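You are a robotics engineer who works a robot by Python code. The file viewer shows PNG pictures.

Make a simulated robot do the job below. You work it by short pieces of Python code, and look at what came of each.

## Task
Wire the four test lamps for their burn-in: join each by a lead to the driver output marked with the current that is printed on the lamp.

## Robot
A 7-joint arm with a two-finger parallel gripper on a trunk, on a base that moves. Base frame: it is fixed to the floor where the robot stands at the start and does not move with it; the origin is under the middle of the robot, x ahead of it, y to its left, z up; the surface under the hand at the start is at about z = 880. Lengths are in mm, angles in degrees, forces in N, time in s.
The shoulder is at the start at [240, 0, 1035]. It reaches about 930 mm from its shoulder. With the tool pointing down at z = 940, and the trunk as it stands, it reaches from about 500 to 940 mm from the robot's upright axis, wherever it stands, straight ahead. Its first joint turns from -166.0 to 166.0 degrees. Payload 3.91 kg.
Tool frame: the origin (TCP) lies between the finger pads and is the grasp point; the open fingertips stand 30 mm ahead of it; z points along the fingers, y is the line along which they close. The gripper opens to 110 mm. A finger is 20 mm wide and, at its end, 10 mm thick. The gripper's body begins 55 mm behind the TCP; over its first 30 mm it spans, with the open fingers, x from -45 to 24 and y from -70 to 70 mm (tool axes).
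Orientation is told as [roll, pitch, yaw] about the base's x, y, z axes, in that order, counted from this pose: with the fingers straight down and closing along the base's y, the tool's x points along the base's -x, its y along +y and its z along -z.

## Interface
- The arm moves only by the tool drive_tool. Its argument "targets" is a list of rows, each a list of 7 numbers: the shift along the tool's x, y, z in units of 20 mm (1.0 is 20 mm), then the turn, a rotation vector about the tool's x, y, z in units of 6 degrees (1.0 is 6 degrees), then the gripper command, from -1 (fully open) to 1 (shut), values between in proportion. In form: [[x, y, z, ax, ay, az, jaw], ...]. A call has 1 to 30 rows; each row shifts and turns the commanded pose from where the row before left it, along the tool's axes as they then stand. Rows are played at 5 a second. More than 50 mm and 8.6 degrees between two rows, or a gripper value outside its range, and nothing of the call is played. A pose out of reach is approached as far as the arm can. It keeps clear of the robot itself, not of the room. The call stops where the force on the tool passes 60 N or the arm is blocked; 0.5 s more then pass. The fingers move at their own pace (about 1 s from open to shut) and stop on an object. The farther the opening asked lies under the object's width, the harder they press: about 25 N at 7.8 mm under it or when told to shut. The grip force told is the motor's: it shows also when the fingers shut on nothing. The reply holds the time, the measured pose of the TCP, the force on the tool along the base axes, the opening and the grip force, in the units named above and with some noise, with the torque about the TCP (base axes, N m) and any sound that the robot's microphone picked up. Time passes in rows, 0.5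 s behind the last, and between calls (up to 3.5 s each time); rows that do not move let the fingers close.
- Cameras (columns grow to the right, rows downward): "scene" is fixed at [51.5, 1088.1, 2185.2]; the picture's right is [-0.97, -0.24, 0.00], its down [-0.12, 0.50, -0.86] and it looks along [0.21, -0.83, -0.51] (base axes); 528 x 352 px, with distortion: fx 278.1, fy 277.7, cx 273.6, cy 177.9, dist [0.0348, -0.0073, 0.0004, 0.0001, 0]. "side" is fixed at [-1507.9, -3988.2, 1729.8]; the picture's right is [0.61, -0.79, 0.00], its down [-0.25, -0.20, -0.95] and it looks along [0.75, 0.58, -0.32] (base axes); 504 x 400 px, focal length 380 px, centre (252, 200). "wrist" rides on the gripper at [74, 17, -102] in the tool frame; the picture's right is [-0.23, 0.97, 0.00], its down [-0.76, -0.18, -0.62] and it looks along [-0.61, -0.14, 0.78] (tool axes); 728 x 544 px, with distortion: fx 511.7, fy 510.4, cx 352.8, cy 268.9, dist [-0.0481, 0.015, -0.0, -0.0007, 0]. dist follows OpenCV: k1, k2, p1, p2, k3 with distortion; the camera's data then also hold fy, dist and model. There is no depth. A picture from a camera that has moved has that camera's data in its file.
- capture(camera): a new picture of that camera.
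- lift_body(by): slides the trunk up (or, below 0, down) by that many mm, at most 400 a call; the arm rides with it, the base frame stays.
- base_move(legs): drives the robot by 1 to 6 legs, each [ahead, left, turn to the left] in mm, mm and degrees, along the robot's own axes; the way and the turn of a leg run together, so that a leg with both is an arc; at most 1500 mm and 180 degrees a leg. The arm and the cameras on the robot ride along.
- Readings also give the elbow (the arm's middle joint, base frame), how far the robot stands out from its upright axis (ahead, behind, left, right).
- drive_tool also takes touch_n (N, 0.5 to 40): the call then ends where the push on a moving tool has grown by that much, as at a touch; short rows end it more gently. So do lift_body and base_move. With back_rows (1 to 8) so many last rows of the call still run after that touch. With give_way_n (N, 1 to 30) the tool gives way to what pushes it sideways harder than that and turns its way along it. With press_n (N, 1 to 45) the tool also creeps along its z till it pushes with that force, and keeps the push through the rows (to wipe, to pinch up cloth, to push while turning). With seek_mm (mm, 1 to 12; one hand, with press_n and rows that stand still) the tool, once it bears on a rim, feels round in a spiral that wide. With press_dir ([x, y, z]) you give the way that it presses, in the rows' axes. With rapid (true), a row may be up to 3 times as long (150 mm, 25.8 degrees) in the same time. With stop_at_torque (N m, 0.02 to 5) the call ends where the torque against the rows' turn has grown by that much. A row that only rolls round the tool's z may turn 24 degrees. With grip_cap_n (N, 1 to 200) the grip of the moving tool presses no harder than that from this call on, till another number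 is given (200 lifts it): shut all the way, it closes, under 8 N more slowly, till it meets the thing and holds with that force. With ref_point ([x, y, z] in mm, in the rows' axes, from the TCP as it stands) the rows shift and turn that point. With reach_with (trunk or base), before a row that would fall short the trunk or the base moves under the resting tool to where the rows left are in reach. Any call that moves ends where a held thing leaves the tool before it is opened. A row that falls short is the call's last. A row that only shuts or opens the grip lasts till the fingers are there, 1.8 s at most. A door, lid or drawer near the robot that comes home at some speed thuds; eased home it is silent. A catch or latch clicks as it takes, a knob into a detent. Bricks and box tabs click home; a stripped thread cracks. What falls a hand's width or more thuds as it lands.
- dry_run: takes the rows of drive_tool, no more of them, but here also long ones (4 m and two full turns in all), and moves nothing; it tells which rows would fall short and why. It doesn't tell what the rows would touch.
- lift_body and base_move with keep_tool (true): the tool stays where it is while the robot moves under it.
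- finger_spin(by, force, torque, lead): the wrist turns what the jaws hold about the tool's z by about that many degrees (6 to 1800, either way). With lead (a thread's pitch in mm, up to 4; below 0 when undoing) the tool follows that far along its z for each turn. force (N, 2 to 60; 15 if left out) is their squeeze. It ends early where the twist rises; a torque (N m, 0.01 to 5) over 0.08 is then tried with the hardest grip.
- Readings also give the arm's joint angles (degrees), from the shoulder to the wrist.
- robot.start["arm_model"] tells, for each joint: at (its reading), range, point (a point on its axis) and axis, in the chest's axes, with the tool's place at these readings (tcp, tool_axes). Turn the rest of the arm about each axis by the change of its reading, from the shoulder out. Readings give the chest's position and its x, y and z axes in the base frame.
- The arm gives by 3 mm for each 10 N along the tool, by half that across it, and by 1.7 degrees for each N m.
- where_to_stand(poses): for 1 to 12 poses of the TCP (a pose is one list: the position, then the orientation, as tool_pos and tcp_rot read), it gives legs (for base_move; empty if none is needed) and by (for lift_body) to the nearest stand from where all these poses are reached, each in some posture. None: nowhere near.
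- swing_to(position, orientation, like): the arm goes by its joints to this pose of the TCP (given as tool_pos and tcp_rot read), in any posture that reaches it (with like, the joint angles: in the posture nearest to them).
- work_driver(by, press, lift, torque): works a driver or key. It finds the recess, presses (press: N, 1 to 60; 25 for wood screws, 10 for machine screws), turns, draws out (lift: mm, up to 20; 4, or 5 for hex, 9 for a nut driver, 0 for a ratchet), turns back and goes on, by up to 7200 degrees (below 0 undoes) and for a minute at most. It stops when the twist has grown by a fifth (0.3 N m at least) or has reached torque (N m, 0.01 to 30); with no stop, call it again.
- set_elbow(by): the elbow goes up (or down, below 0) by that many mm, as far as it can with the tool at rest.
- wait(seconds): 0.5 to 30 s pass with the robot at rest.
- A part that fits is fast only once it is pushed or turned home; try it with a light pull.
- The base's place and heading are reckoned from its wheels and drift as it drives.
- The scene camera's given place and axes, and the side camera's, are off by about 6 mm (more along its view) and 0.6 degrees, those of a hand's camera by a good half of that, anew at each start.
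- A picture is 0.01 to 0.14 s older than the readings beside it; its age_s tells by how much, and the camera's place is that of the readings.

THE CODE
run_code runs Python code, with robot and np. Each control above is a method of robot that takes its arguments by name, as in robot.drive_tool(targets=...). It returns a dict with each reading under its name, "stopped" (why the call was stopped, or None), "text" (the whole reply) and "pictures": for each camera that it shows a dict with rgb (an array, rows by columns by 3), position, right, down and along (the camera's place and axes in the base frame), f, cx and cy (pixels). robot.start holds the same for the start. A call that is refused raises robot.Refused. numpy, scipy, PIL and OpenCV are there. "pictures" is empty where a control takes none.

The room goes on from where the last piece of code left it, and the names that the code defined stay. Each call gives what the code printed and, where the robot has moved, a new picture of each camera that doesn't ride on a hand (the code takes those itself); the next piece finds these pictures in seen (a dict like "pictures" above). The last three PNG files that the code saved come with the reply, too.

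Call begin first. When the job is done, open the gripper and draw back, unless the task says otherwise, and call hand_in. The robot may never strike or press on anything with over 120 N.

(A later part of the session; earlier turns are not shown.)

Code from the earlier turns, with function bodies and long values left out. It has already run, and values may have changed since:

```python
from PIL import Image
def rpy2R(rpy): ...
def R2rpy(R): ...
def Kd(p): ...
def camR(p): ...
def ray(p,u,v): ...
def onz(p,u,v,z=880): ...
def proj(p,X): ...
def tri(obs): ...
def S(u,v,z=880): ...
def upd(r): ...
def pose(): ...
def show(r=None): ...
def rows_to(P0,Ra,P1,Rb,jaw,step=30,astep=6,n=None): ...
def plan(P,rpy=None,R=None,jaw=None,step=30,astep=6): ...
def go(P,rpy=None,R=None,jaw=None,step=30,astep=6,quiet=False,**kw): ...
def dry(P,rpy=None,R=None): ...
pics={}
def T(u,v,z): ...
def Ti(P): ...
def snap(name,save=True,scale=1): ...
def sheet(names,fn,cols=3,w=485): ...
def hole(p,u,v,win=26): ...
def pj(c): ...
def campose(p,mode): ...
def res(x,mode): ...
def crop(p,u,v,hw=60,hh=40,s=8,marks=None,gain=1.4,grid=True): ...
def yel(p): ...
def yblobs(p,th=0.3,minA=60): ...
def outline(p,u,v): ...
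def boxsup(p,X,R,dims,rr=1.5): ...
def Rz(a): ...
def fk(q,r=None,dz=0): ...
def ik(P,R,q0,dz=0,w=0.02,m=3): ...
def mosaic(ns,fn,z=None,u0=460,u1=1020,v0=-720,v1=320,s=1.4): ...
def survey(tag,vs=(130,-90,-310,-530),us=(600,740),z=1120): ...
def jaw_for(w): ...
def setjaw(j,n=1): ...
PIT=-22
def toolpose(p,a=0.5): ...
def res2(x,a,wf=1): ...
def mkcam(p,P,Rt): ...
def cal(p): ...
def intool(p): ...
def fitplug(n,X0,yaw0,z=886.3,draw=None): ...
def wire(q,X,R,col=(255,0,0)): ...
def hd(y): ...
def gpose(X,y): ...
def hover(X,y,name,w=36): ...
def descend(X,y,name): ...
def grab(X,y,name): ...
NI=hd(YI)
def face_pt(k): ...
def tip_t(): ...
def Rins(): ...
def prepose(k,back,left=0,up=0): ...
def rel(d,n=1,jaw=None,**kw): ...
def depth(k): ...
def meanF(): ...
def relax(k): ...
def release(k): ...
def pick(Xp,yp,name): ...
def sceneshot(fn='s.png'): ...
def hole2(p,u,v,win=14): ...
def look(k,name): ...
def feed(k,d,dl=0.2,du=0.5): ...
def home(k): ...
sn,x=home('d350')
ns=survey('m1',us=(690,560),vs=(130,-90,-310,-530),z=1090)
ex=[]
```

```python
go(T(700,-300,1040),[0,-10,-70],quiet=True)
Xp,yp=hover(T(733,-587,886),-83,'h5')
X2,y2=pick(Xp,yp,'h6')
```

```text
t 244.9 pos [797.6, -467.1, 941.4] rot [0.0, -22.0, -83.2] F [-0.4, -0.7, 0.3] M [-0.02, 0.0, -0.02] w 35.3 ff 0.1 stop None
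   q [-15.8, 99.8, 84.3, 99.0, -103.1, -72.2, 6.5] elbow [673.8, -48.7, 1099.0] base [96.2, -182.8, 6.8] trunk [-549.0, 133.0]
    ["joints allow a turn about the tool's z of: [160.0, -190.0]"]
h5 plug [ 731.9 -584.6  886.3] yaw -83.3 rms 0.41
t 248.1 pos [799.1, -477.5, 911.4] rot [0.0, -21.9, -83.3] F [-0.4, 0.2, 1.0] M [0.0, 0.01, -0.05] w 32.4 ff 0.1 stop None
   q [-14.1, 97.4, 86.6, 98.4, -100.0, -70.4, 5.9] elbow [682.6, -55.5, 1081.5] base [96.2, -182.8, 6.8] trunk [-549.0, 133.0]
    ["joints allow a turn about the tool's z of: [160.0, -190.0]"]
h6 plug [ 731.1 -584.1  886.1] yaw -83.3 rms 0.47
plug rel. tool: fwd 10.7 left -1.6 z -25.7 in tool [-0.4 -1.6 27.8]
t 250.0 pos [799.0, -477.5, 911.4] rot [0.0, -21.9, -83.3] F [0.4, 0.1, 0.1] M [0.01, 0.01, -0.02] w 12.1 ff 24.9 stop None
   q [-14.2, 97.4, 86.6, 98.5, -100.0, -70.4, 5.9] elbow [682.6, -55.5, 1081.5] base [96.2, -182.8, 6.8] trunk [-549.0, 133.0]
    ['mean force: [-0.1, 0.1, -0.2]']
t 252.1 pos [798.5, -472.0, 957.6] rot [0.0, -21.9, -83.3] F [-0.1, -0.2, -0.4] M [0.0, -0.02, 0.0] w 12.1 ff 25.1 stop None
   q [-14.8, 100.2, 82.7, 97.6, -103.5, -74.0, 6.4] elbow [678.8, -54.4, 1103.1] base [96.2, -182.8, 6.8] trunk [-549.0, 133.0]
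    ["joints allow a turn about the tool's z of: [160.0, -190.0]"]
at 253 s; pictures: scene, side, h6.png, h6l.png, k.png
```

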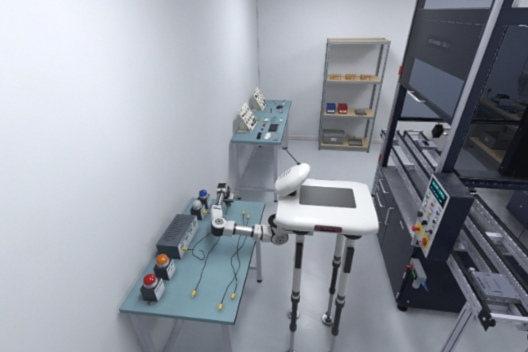

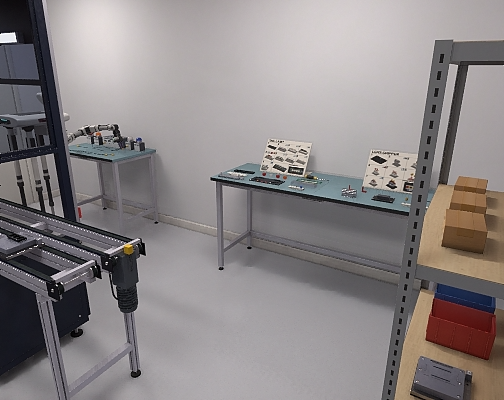

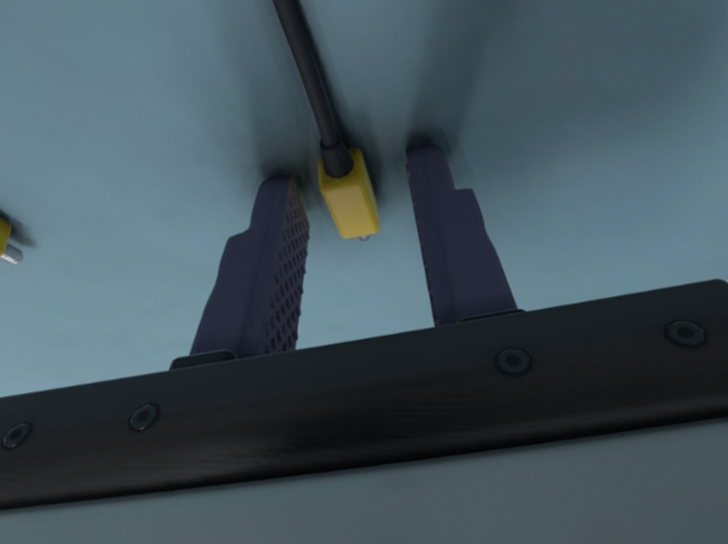

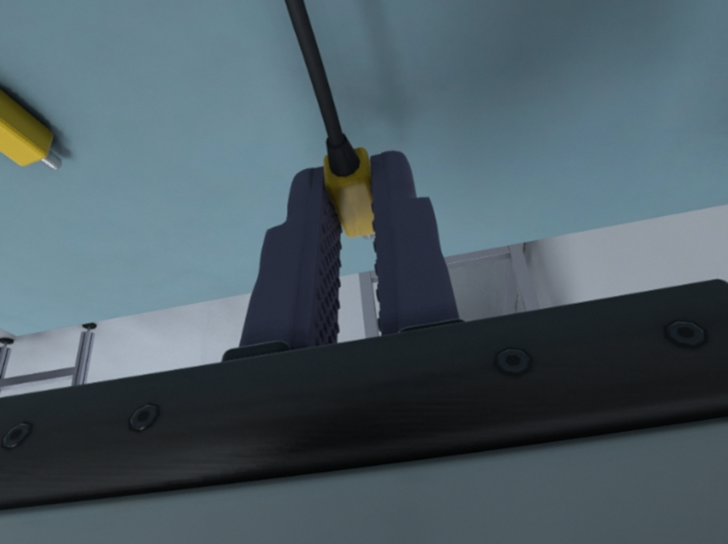

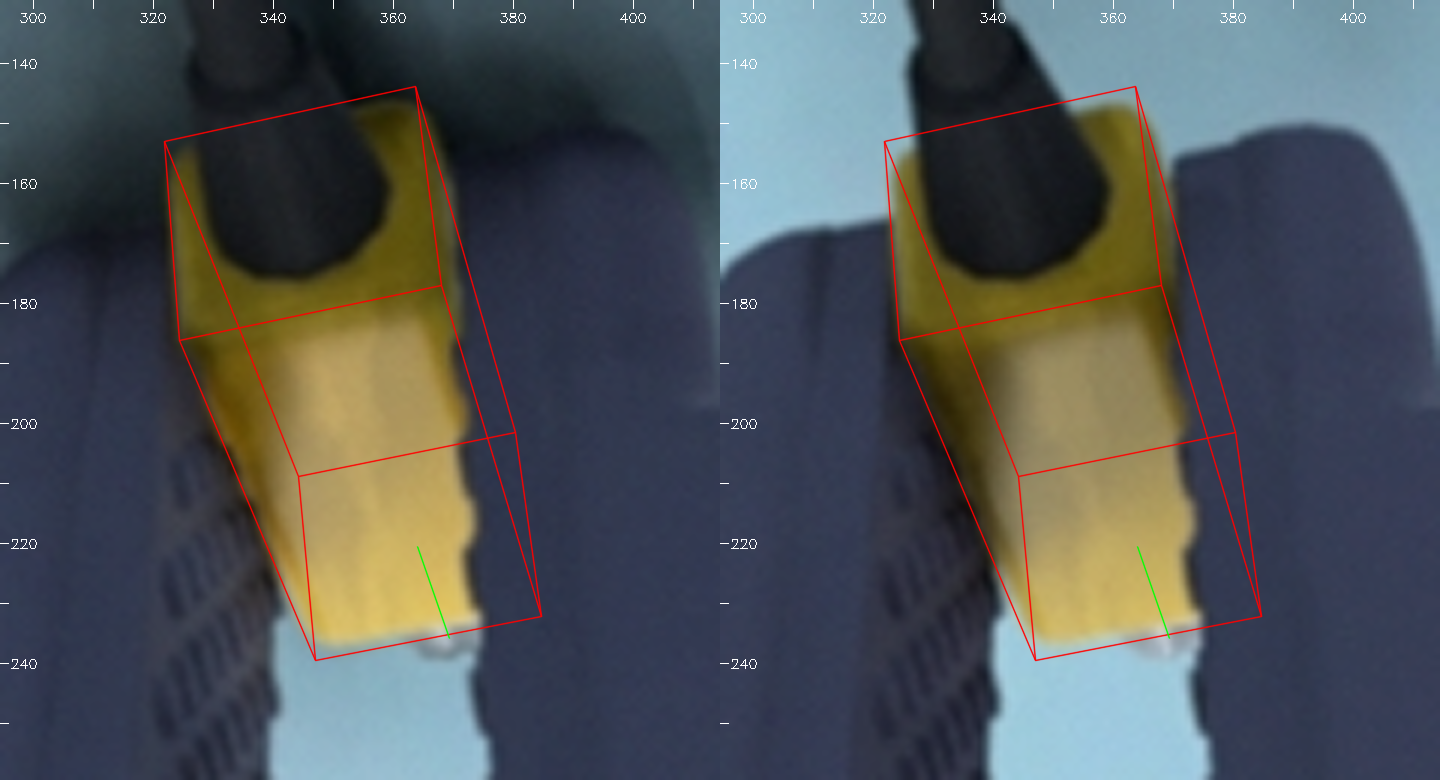

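```python
def approach(k,name):
    P,R=prepose(k,55,5,8); r=go(P,R=R,step=12,astep=5)
    if r['stopped']: return
    P,R=prepose(k,12,5,0); r=go(P,R=R,step=6,touch_n=4)
    return look(k,name)
go(T(755,-610,975),[0,PIT,-45],step=12,astep=5,quiet=True)
d=approach('blu','i6')
```

```text
t 257.3 pos [878.6, -506.6, 955.6] rot [0.0, -21.9, 6.6] F [-0.5, 0.4, -0.3] M [-0.02, -0.01, -0.02] w 12.1 ff 24.8 stop None
   q [4.8, 109.7, 97.1, 78.5, -89.0, -84.3, -83.0] elbow [677.5, -174.5, 1150.0] base [96.2, -182.8, 6.8] trunk [-549.0, 133.0]
    ["joints allow a turn about the tool's z of: [250.0, -90.0]"]
t 259.6 pos [922.4, -501.4, 949.7] rot [0.0, -21.8, 7.0] F [-1.2, -0.3, -0.3] M [0.01, 0.0, -0.01] w 12.1 ff 25.1 stop None
   q [7.0, 107.7, 98.5, 69.1, -88.3, -83.1, -76.2] elbow [675.0, -189.0, 1138.3] base [96.2, -182.8, 6.8] trunk [-549.0, 133.0]
    ["joints allow a turn about the tool's z of: [240.0, -90.0]"]
hole px [359.6 253.3 181.5] hole-tip: fwd 11.2 left -5.6 up -0.9  vs map [-0.  -0.1 -0.7] model tip px [369.4 235.9]
at 260 s; pictures: scene, side, i6.png, k.png
```

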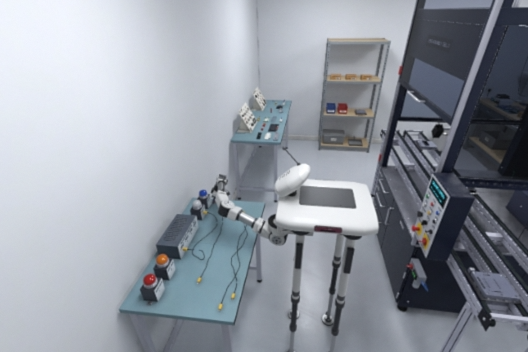

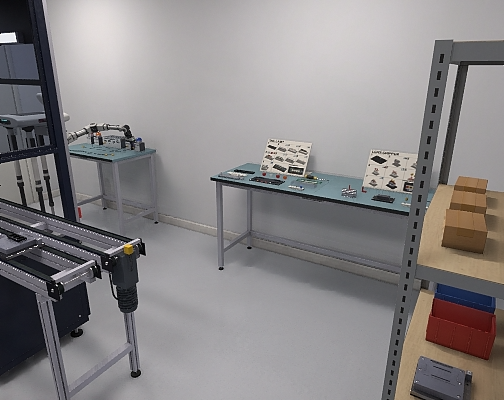

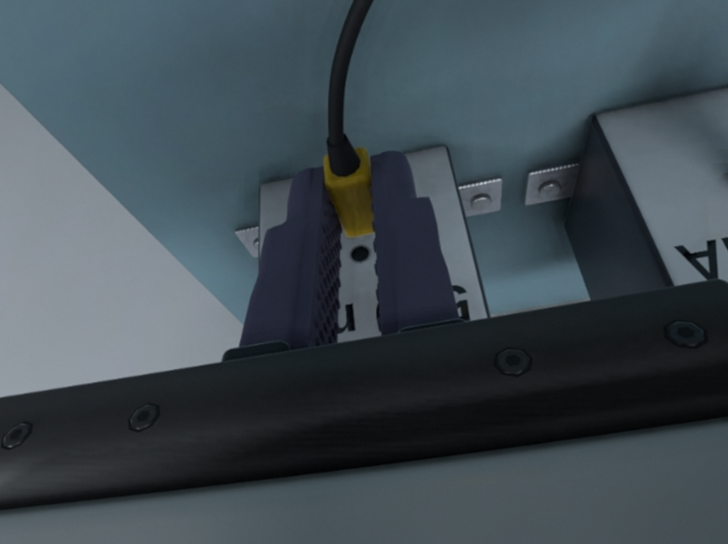

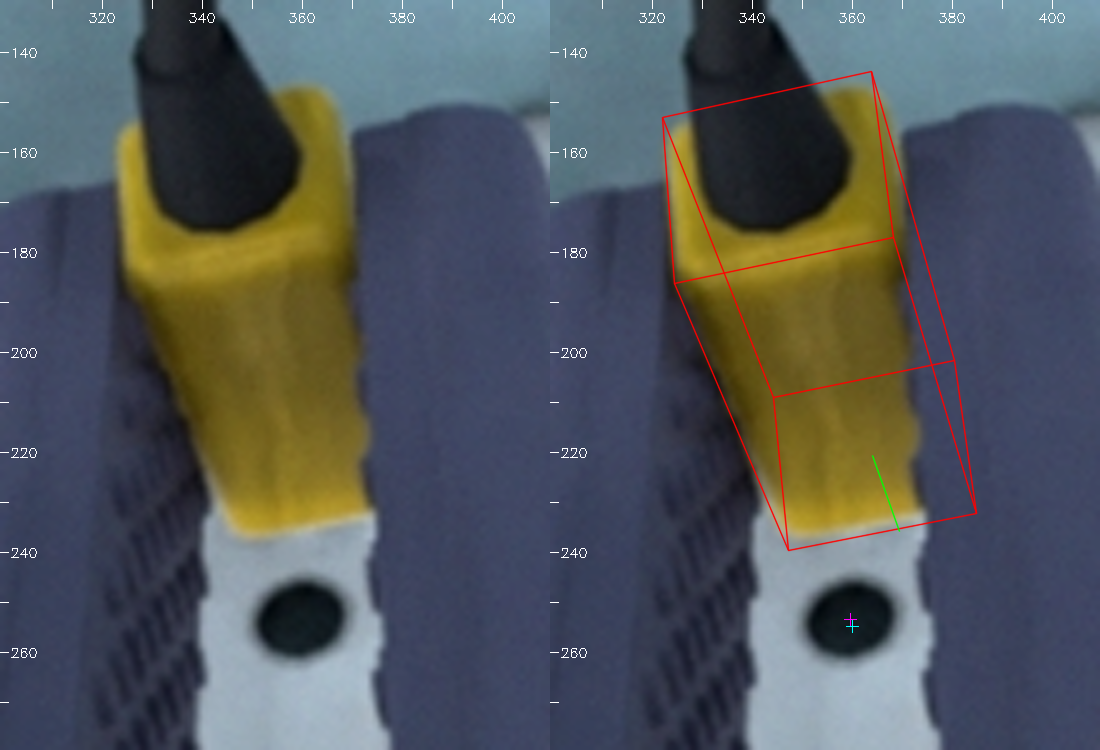

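```python
def insert(k,d,**kw):
    x=feed(k,d,**kw)
    if x<1.8: print('did not enter'); return False
    sn,x=home(k)
    if sn and x>7:
        relax(k); release(k); snap('done_'+k); return True
    snap('tmp'); return False
insert('blu',d)
```

```text
tip rel. socket: in -4.8 left 0.7 up -0.1 | F fwd 0.7 left -0.9 up -0.2 | stop:  []
tip rel. socket: in 3.5 left -0.7 up 0.1 | F fwd 0.1 left -0.8 up -0.4 | stop: stopped in row 13: the force on the tool []
tip rel. socket: in 10.0 left 1.2 up 0.7 | F fwd -11.5 left 4.2 up -2.0 | stop:  ['heard: snap']
snap True depth 10.0
tip rel. socket: in 9.4 left 0.4 up -0.5 | F fwd -3.2 left -0.6 up -0.6 | stop:  []
tip rel. socket: in 9.2 left 0.1 up -0.1 | F fwd -2.3 left -1.4 up -1.5 | stop:  []
tip rel. socket: in 9.2 left 0.0 up -0.8 | F fwd -0.8 left -0.6 up -0.4 | stop:  []
w 30.1 [-0.4, 0.0, 0.8]
t 275.9 pos [895.9, -509.8, 1016.4] rot [-0.2, -21.8, 7.0] F [0.0, 0.1, -0.1] M [-0.01, 0.01, 0.01] w 30.1 ff 0.0 stop None
   q [7.5, 110.1, 91.1, 69.5, -87.9, -90.9, -76.6] elbow [672.4, -193.7, 1160.2] base [96.2, -182.8, 6.8] trunk [-549.0, 134.0]
    ["joints allow a turn about the tool's z of: [240.0, -90.0]"]
at 276 s; pictures: scene, side, k.png, done_blu.png
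```

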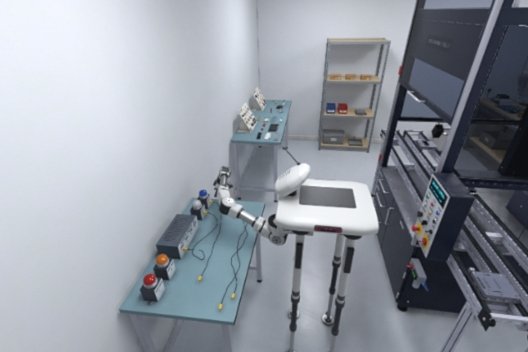

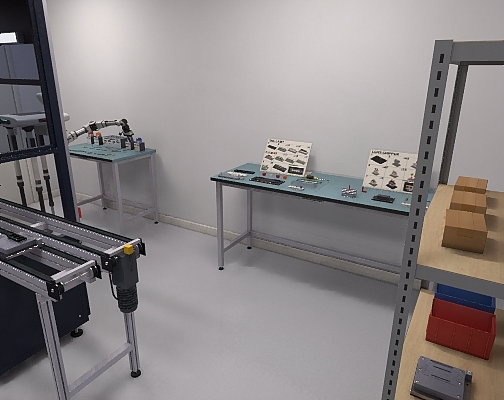

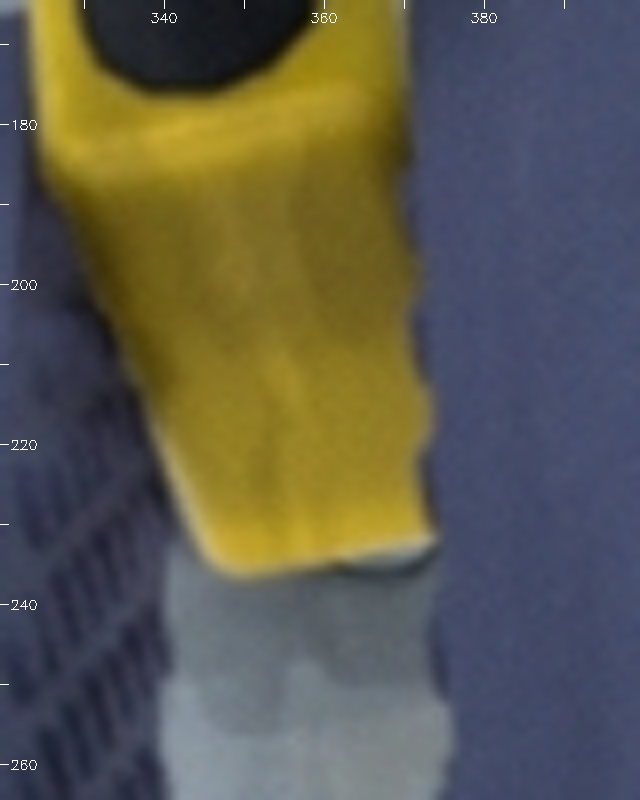

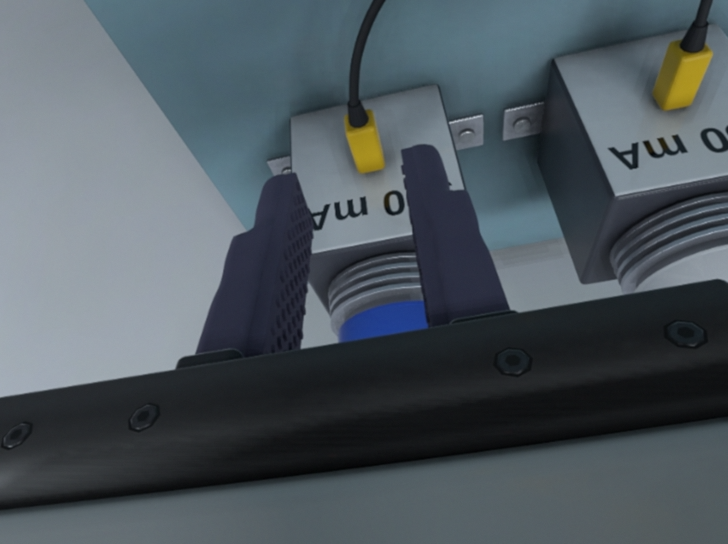

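```python
def allplugs(name):
    q=cal(pics[name]); out=[]
    for u,v,m in yblobs(q):
        X=onz(q,u,v,886); print('  blob px',round(u),round(v),m.sum(),Ti(X)); out.append(X)
    return out
go(T(740,-400,1050),[0,-15,15],quiet=True,jaw=-1)
go(T(710,20,1020),[0,-5,45],quiet=True); snap('j5'); allplugs('j5'); sceneshot()
```

```text
blob px 397 137 1693 [735.7  60.3 886. ]
  blob px 1 284 133 [ 931.6 -124.   886. ]
at 283 s; pictures: scene, side, j5.png, s.png
```

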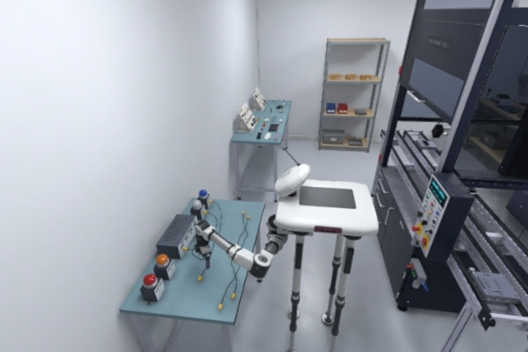

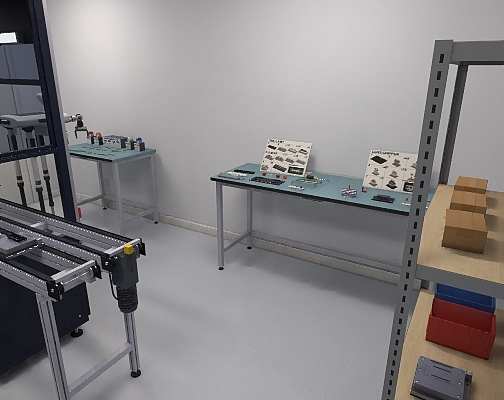

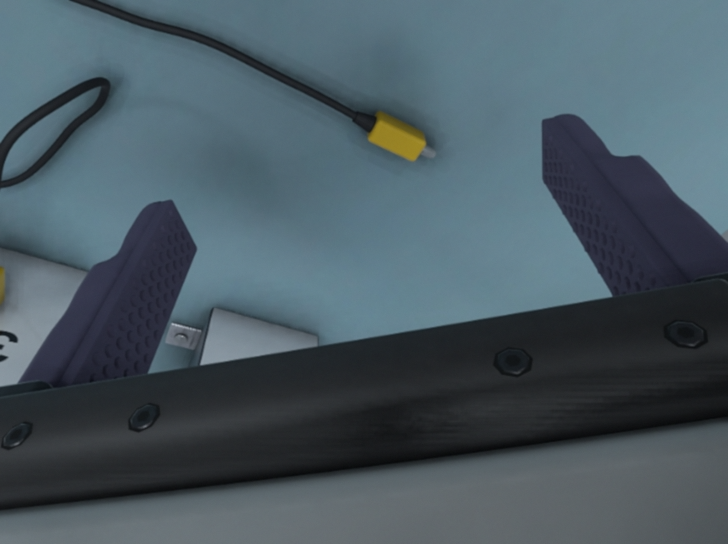

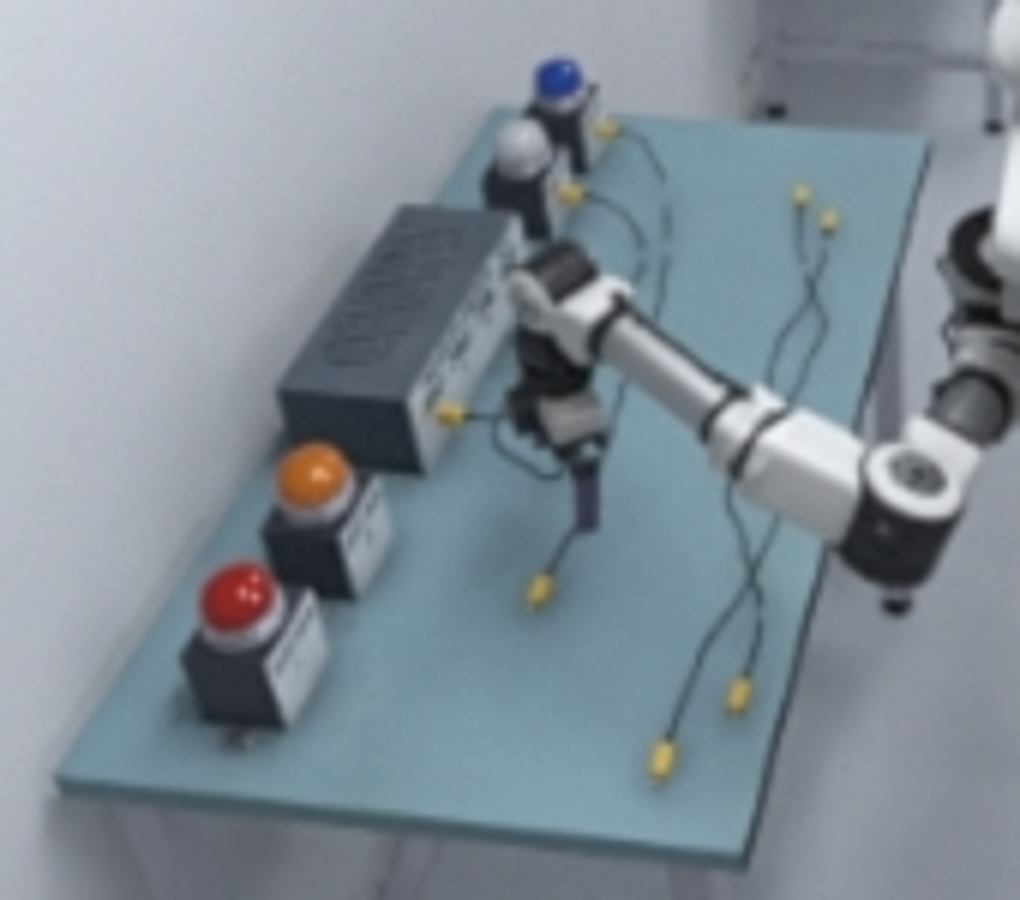

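```python
X1,y1=fitplug('j5',T(736,60,886),95,z=886.1)
Xp,yp=hover(X1,y1,'h7')
X2,y2=pick(Xp,yp,'h8')
```

```text
j5 plug [735.5  60.1 886.1] yaw 94.1 rms 0.62
t 286.6 pos [721.9, 126.9, 941.1] rot [-0.3, -21.5, 94.3] F [-0.2, -0.2, -1.0] M [0.01, -0.01, 0.01] w 36.0 ff 0.1 stop None
   q [-79.5, 109.3, 87.5, 113.7, -90.1, -95.5, -121.1] elbow [392.1, 182.5, 1156.7] base [96.2, -182.8, 6.8] trunk [-549.0, 134.0]
    ["joints allow a turn about the tool's z of: [290.0, -50.0]"]
h7 plug [735.   60.8 886.3] yaw 94.2 rms 0.37
t 289.8 pos [722.1, 142.4, 912.8] rot [0.3, -22.0, 93.7] F [-0.6, 0.3, -0.2] M [-0.01, 0.0, 0.03] w 32.0 ff 0.0 stop None
   q [-80.0, 107.8, 91.0, 113.2, -87.0, -93.3, -119.5] elbow [390.7, 187.3, 1142.6] base [96.2, -182.8, 6.8] trunk [-549.0, 134.0]
    ["joints allow a turn about the tool's z of: [290.0, -50.0]"]
h8 plug [735.6  59.9 886.1] yaw 94.1 rms 0.4
plug rel. tool: fwd 8.5 left -0.8 z -26.6 in tool [ 2.1 -0.9 27.9]
t 292.0 pos [722.2, 142.4, 913.1] rot [0.2, -22.1, 93.6] F [0.3, 0.3, 0.4] M [-0.01, 0.0, 0.01] w 12.1 ff 25.1 stop None
   q [-80.0, 107.8, 91.0, 113.2, -87.0, -93.3, -119.5] elbow [390.7, 187.3, 1142.6] base [96.2, -182.8, 6.8] trunk [-549.0, 134.0]
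    ['mean force: [0.24, -0.2, -0.04]']
t 294.1 pos [722.0, 135.8, 957.1] rot [0.3, -22.1, 93.6] F [0.7, 0.1, -0.1] M [0.0, 0.0, 0.02] w 12.0 ff 25.8 stop None
   q [-80.1, 110.5, 86.5, 112.0, -91.1, -96.3, -118.2] elbow [390.2, 179.9, 1165.0] base [96.2, -182.8, 6.8] trunk [-549.0, 134.0]
    ["joints allow a turn about the tool's z of: [290.0, -50.0]"]
at 295 s; pictures: scene, side, h8.png, h8l.png, k.png
```

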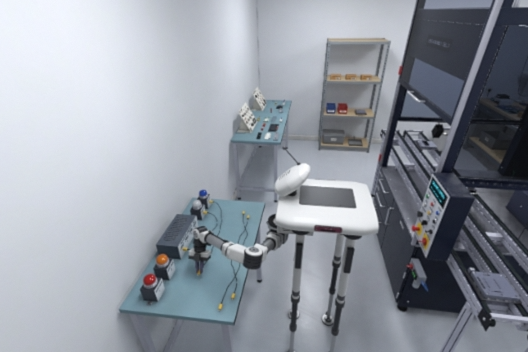

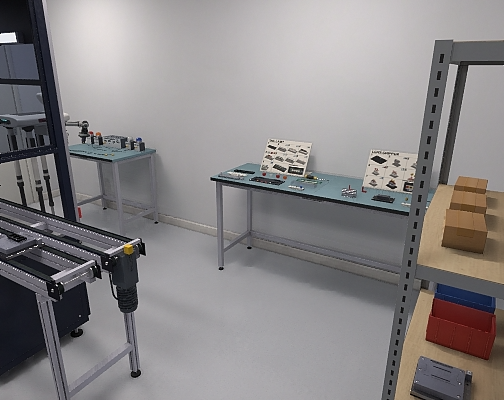

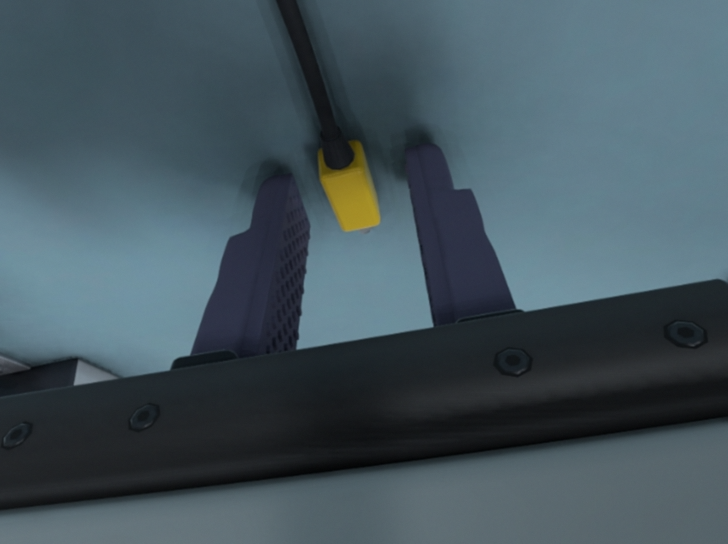

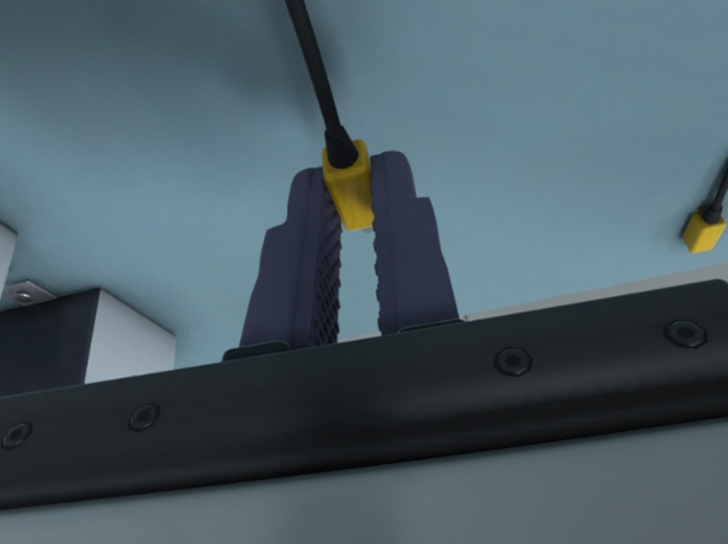

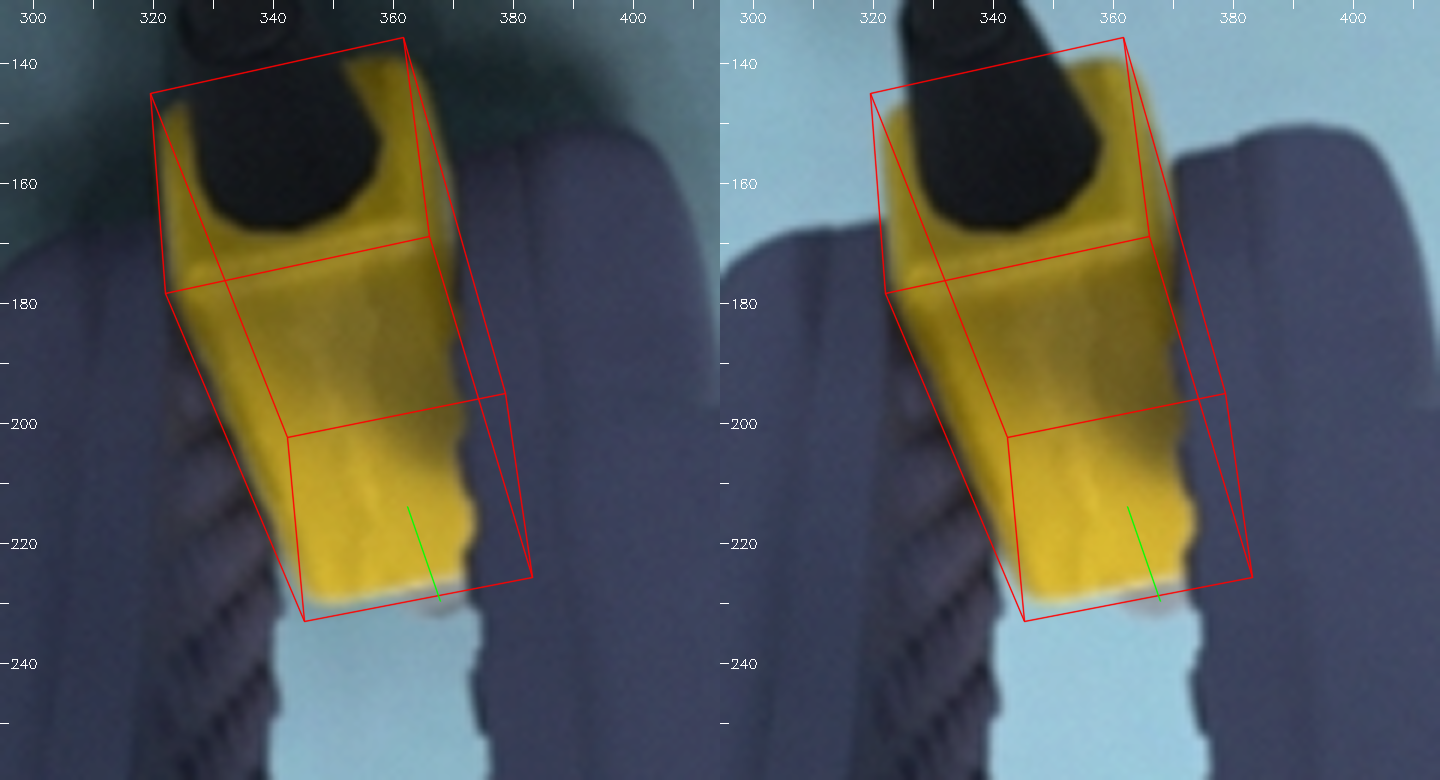

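```python
go(T(745,10,1010),[0,PIT,80],step=14,astep=5,quiet=True)
go(T(765,-100,1025),[0,PIT,45],step=14,astep=5,quiet=True)
go(T(785,-178,1000),[0,PIT,15],step=14,astep=5,quiet=True)
d=approach('d500','i7'); sceneshot()
```

```text
t 301.3 pos [829.0, -73.4, 961.3] rot [-0.1, -21.8, 6.8] F [-0.1, 0.0, -1.0] M [0.0, -0.02, -0.01] w 12.1 ff 25.0 stop None
   q [-62.1, 99.4, 77.8, 116.2, -85.9, -83.9, -55.7] elbow [491.7, 167.8, 1101.6] base [96.2, -182.8, 6.8] trunk [-549.0, 134.0]
    ["joints allow a turn about the tool's z of: [220.0, -120.0]"]
t 303.5 pos [872.2, -71.3, 952.1] rot [-0.2, -22.3, 6.9] F [-0.3, -0.7, -0.9] M [-0.01, -0.01, 0.0] w 12.1 ff 25.0 stop None
   q [-57.5, 98.6, 80.6, 108.6, -83.6, -82.2, -52.5] elbow [521.6, 151.6, 1094.4] base [96.2, -182.8, 6.8] trunk [-549.0, 134.0]
    ["joints allow a turn about the tool's z of: [220.0, -120.0]"]
hole px [362.6 248.3 183.2] hole-tip: fwd 11.6 left -4.1 up -0.4  vs map [-0.  -0.3  0.4] model tip px [367.9 229.8]
at 304 s; pictures: scene, side, i7.png, k.png, s.png
```

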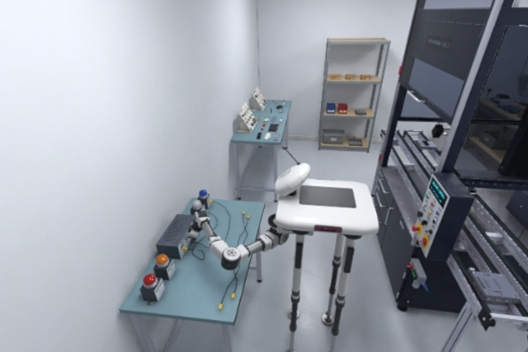

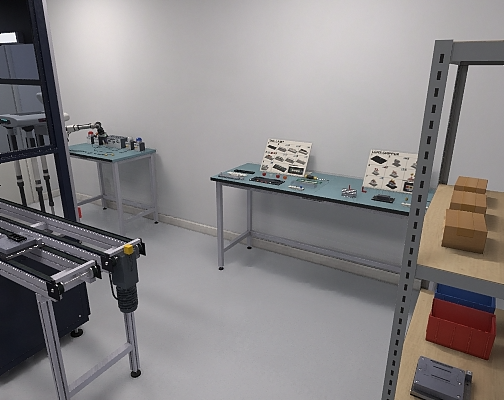

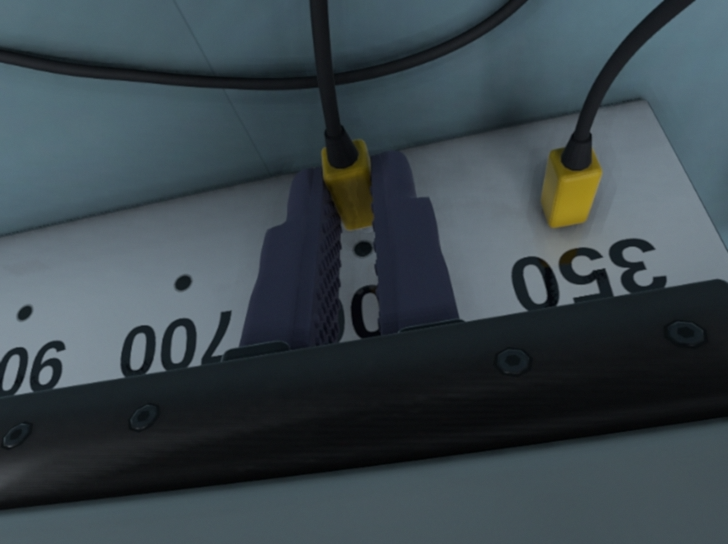

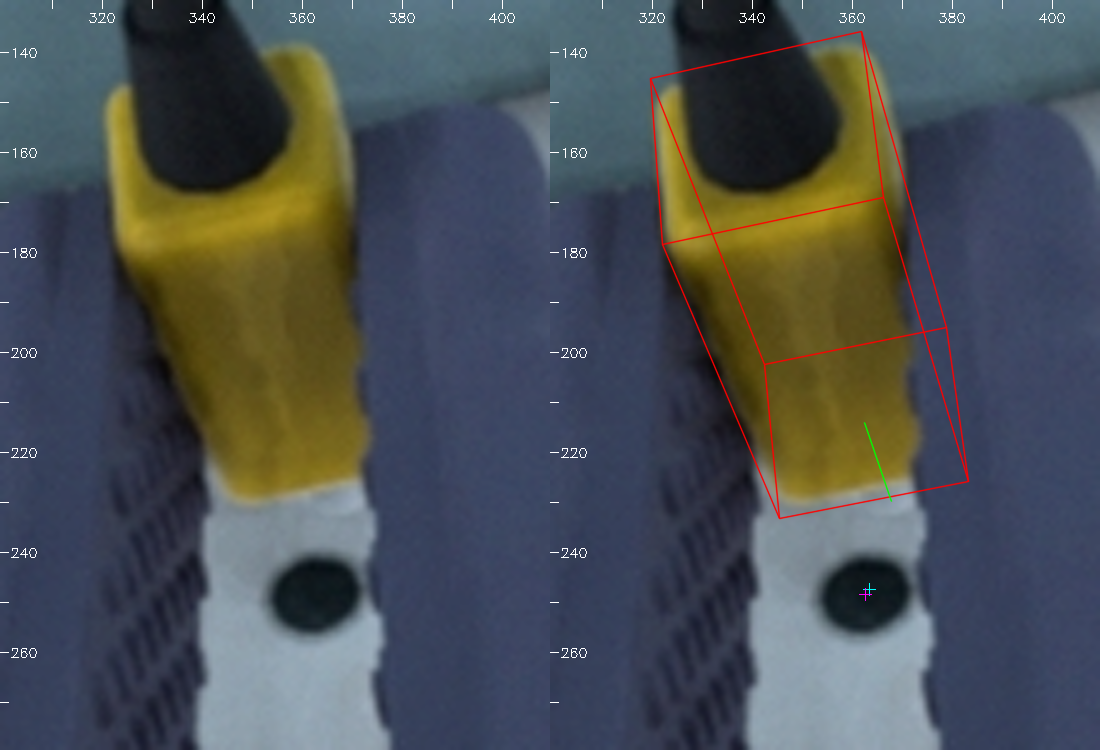

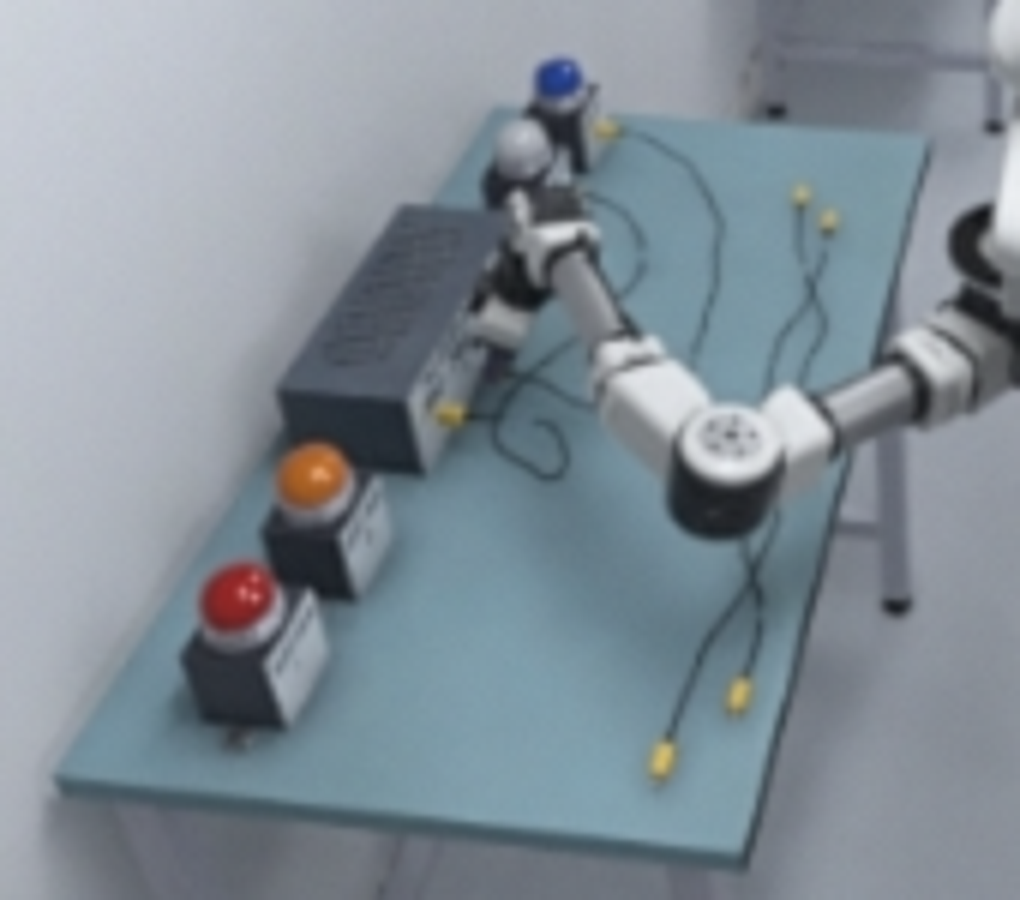

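```python
insert('d500',d)
```

```text
tip rel. socket: in -5.3 left 0.9 up 1.0 | F fwd 0.4 left -0.3 up 0.3 | stop:  []
tip rel. socket: in 2.8 left -0.3 up 0.2 | F fwd -0.8 left -1.2 up -1.1 | stop: stopped in row 14: the force on the tool []
tip rel. socket: in 9.2 left 0.2 up 0.7 | F fwd -16.0 left 1.0 up -0.6 | stop:  ['heard: snap']
snap True depth 9.2
tip rel. socket: in 8.8 left -0.5 up 0.6 | F fwd -3.2 left 0.8 up 0.8 | stop:  []
tip rel. socket: in 9.7 left -0.0 up 1.0 | F fwd -0.2 left -0.7 up -0.4 | stop:  []
w 30.1 [0.4, -0.4, -0.2]
t 319.1 pos [848.1, -76.7, 1015.4] rot [-0.1, -22.3, 6.9] F [0.4, 0.0, 0.6] M [0.0, -0.02, 0.02] w 30.1 ff 0.1 stop None
   q [-58.7, 102.4, 72.8, 109.6, -89.8, -88.0, -53.0] elbow [511.6, 150.6, 1121.3] base [96.2, -182.8, 6.8] trunk [-552.0, 131.0]
    ["joints allow a turn about the tool's z of: [220.0, -120.0]"]
at 320 s; pictures: scene, side, k.png, done_d500.png
```

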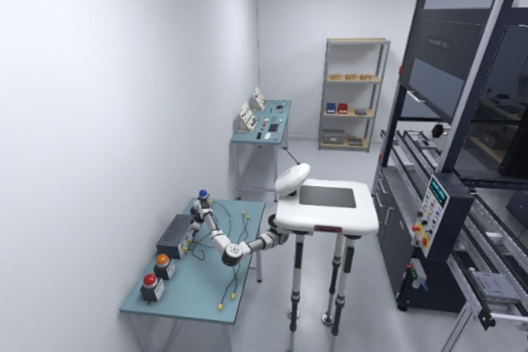

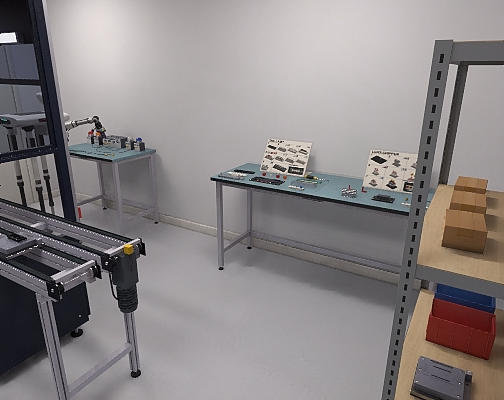

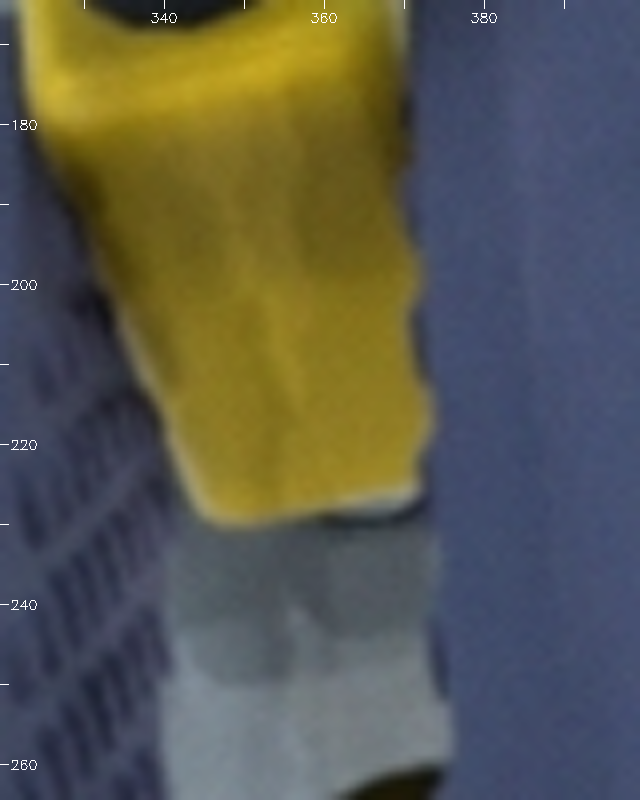

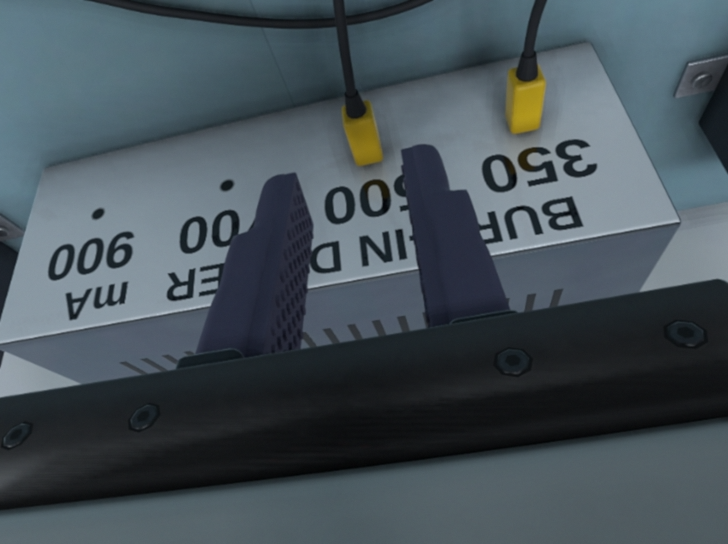

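```python
go(T(740,-180,1060),[0,-10,15],jaw=-1,quiet=True)
ns=survey('m2',us=(690,560),vs=(130,-90,-310,-530)[::-1],z=1090)
go(T(600,-500,1020),[0,-10,-40],quiet=True); snap('j6',save=False)
X1,y1=fitplug('j6',T(618,-562,886),-77,z=886.1)
Xp,yp=hover(X1,y1,'h9')
```

```text
j6 plug [ 617.6 -558.8  886.1] yaw -76.4 rms 0.75
t 345.9 pos [675.7, -452.5, 939.4] rot [0.0, -22.0, -76.7] F [0.1, -0.1, -0.4] M [0.05, 0.02, 0.01] w 35.9 ff 0.1 stop None
   q [-18.4, 86.9, 73.7, 123.4, -88.4, -84.8, -21.1] elbow [675.7, -30.1, 1029.1] base [96.2, -182.8, 6.8] trunk [-552.0, 131.0]
    ["joints allow a turn about the tool's z of: [190.0, -150.0]"]
h9 plug [ 616.6 -557.2  886.3] yaw -76.9 rms 0.45
at 346 s; pictures: scene, side, m2.png, h9.png, k.png
```

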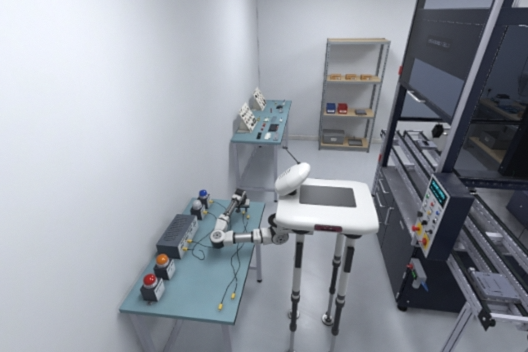

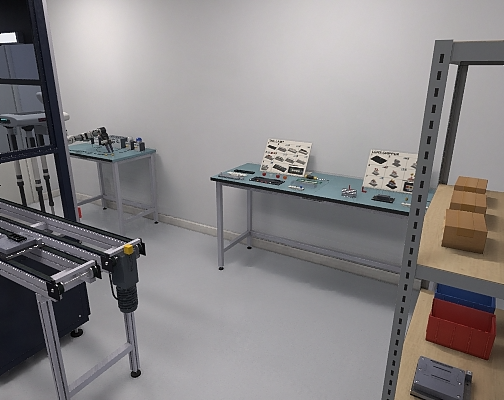

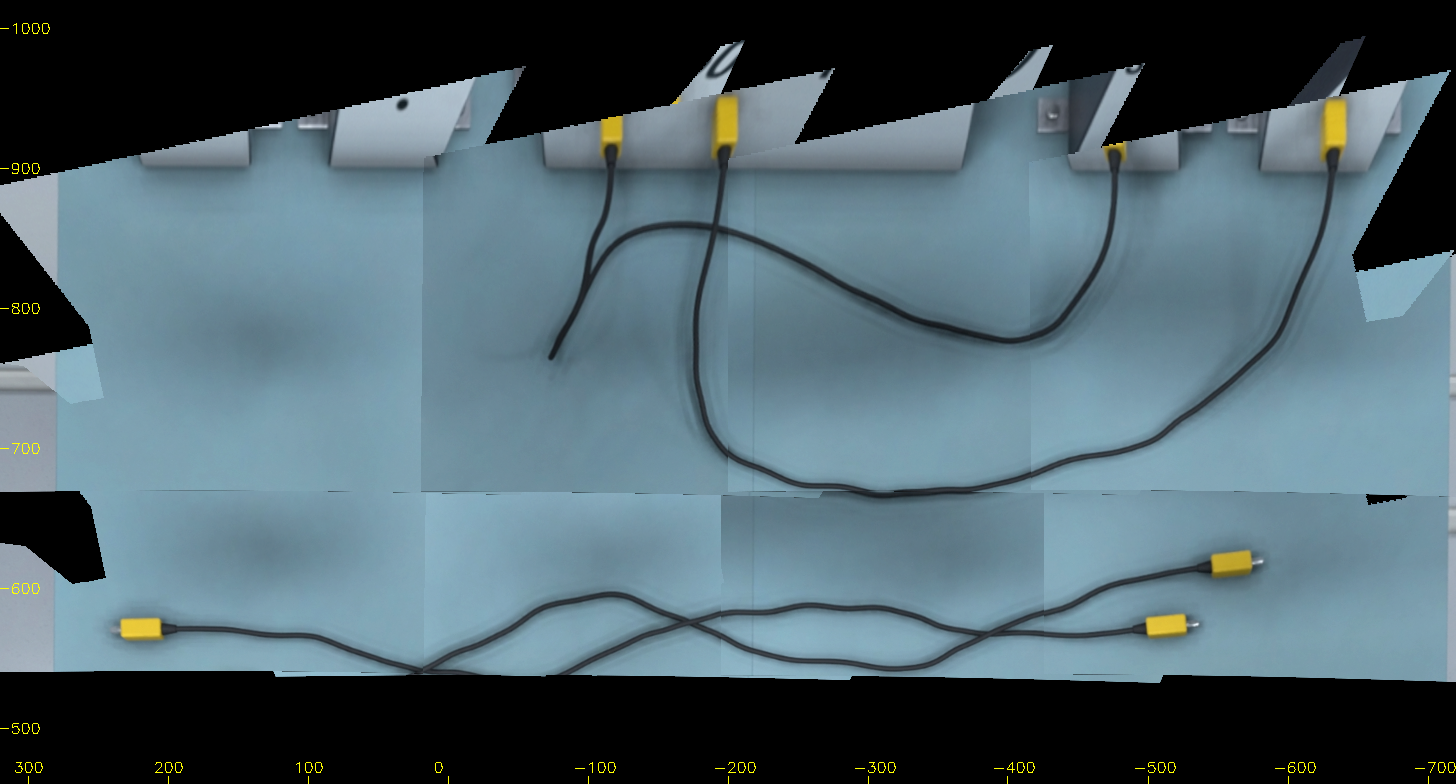

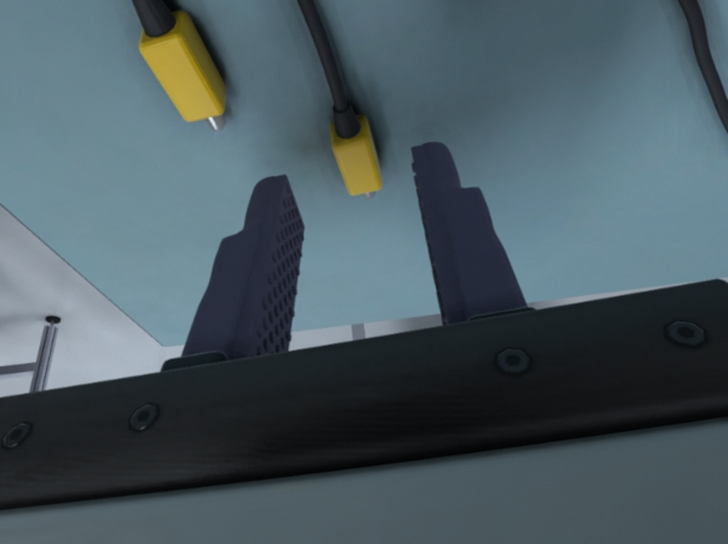

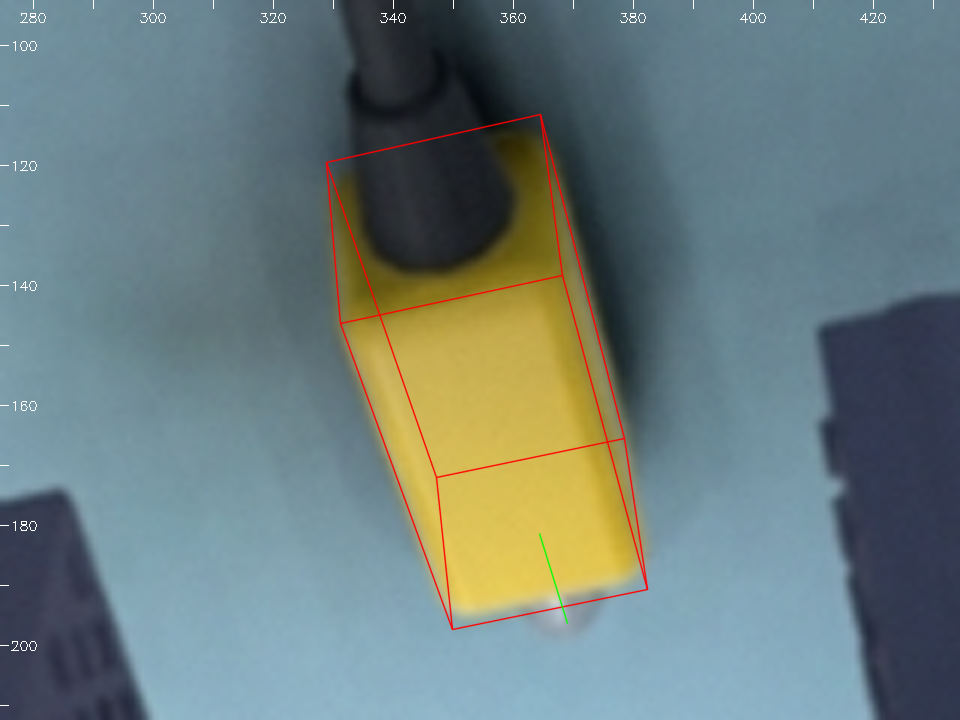

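```python
X2,y2=pick(Xp,yp,'h10')
```

```text
t 349.1 pos [678.9, -466.6, 914.5] rot [0.0, -22.0, -77.2] F [0.6, 0.2, -0.3] M [0.01, -0.03, -0.01] w 31.8 ff 0.0 stop None
   q [-17.0, 84.7, 77.5, 122.3, -84.4, -82.8, -20.5] elbow [676.2, -39.3, 1021.1] base [96.2, -182.8, 6.8] trunk [-561.0, 122.0]
    ["joints allow a turn about the tool's z of: [190.0, -150.0]"]
h10 plug [ 616.  -557.2  886.1] yaw -76.8 rms 0.49
plug rel. tool: fwd 9.9 left 0.1 z -27.6 in tool [ 1.2  0.2 29.3]
t 350.9 pos [678.7, -466.8, 914.3] rot [0.0, -22.0, -77.2] F [0.4, 0.2, 0.3] M [-0.02, 0.0, 0.01] w 12.1 ff 25.3 stop None
   q [-16.9, 84.7, 77.5, 122.3, -84.4, -82.8, -20.6] elbow [676.2, -39.3, 1021.1] base [96.2, -182.8, 6.8] trunk [-561.0, 122.0]
    ['mean force: [-0.49, -0.21, 0.4]']
t 353.0 pos [678.0, -461.1, 957.6] rot [0.0, -22.0, -77.2] F [0.0, 0.2, -0.2] M [0.0, 0.01, -0.02] w 12.1 ff 24.8 stop None
   q [-16.6, 87.4, 72.0, 121.6, -89.5, -86.2, -20.6] elbow [679.7, -43.5, 1040.1] base [96.2, -182.8, 6.8] trunk [-553.0, 130.0]
    ["joints allow a turn about the tool's z of: [190.0, -150.0]"]
at 354 s; pictures: scene, side, h10.png, h10l.png, k.png
```

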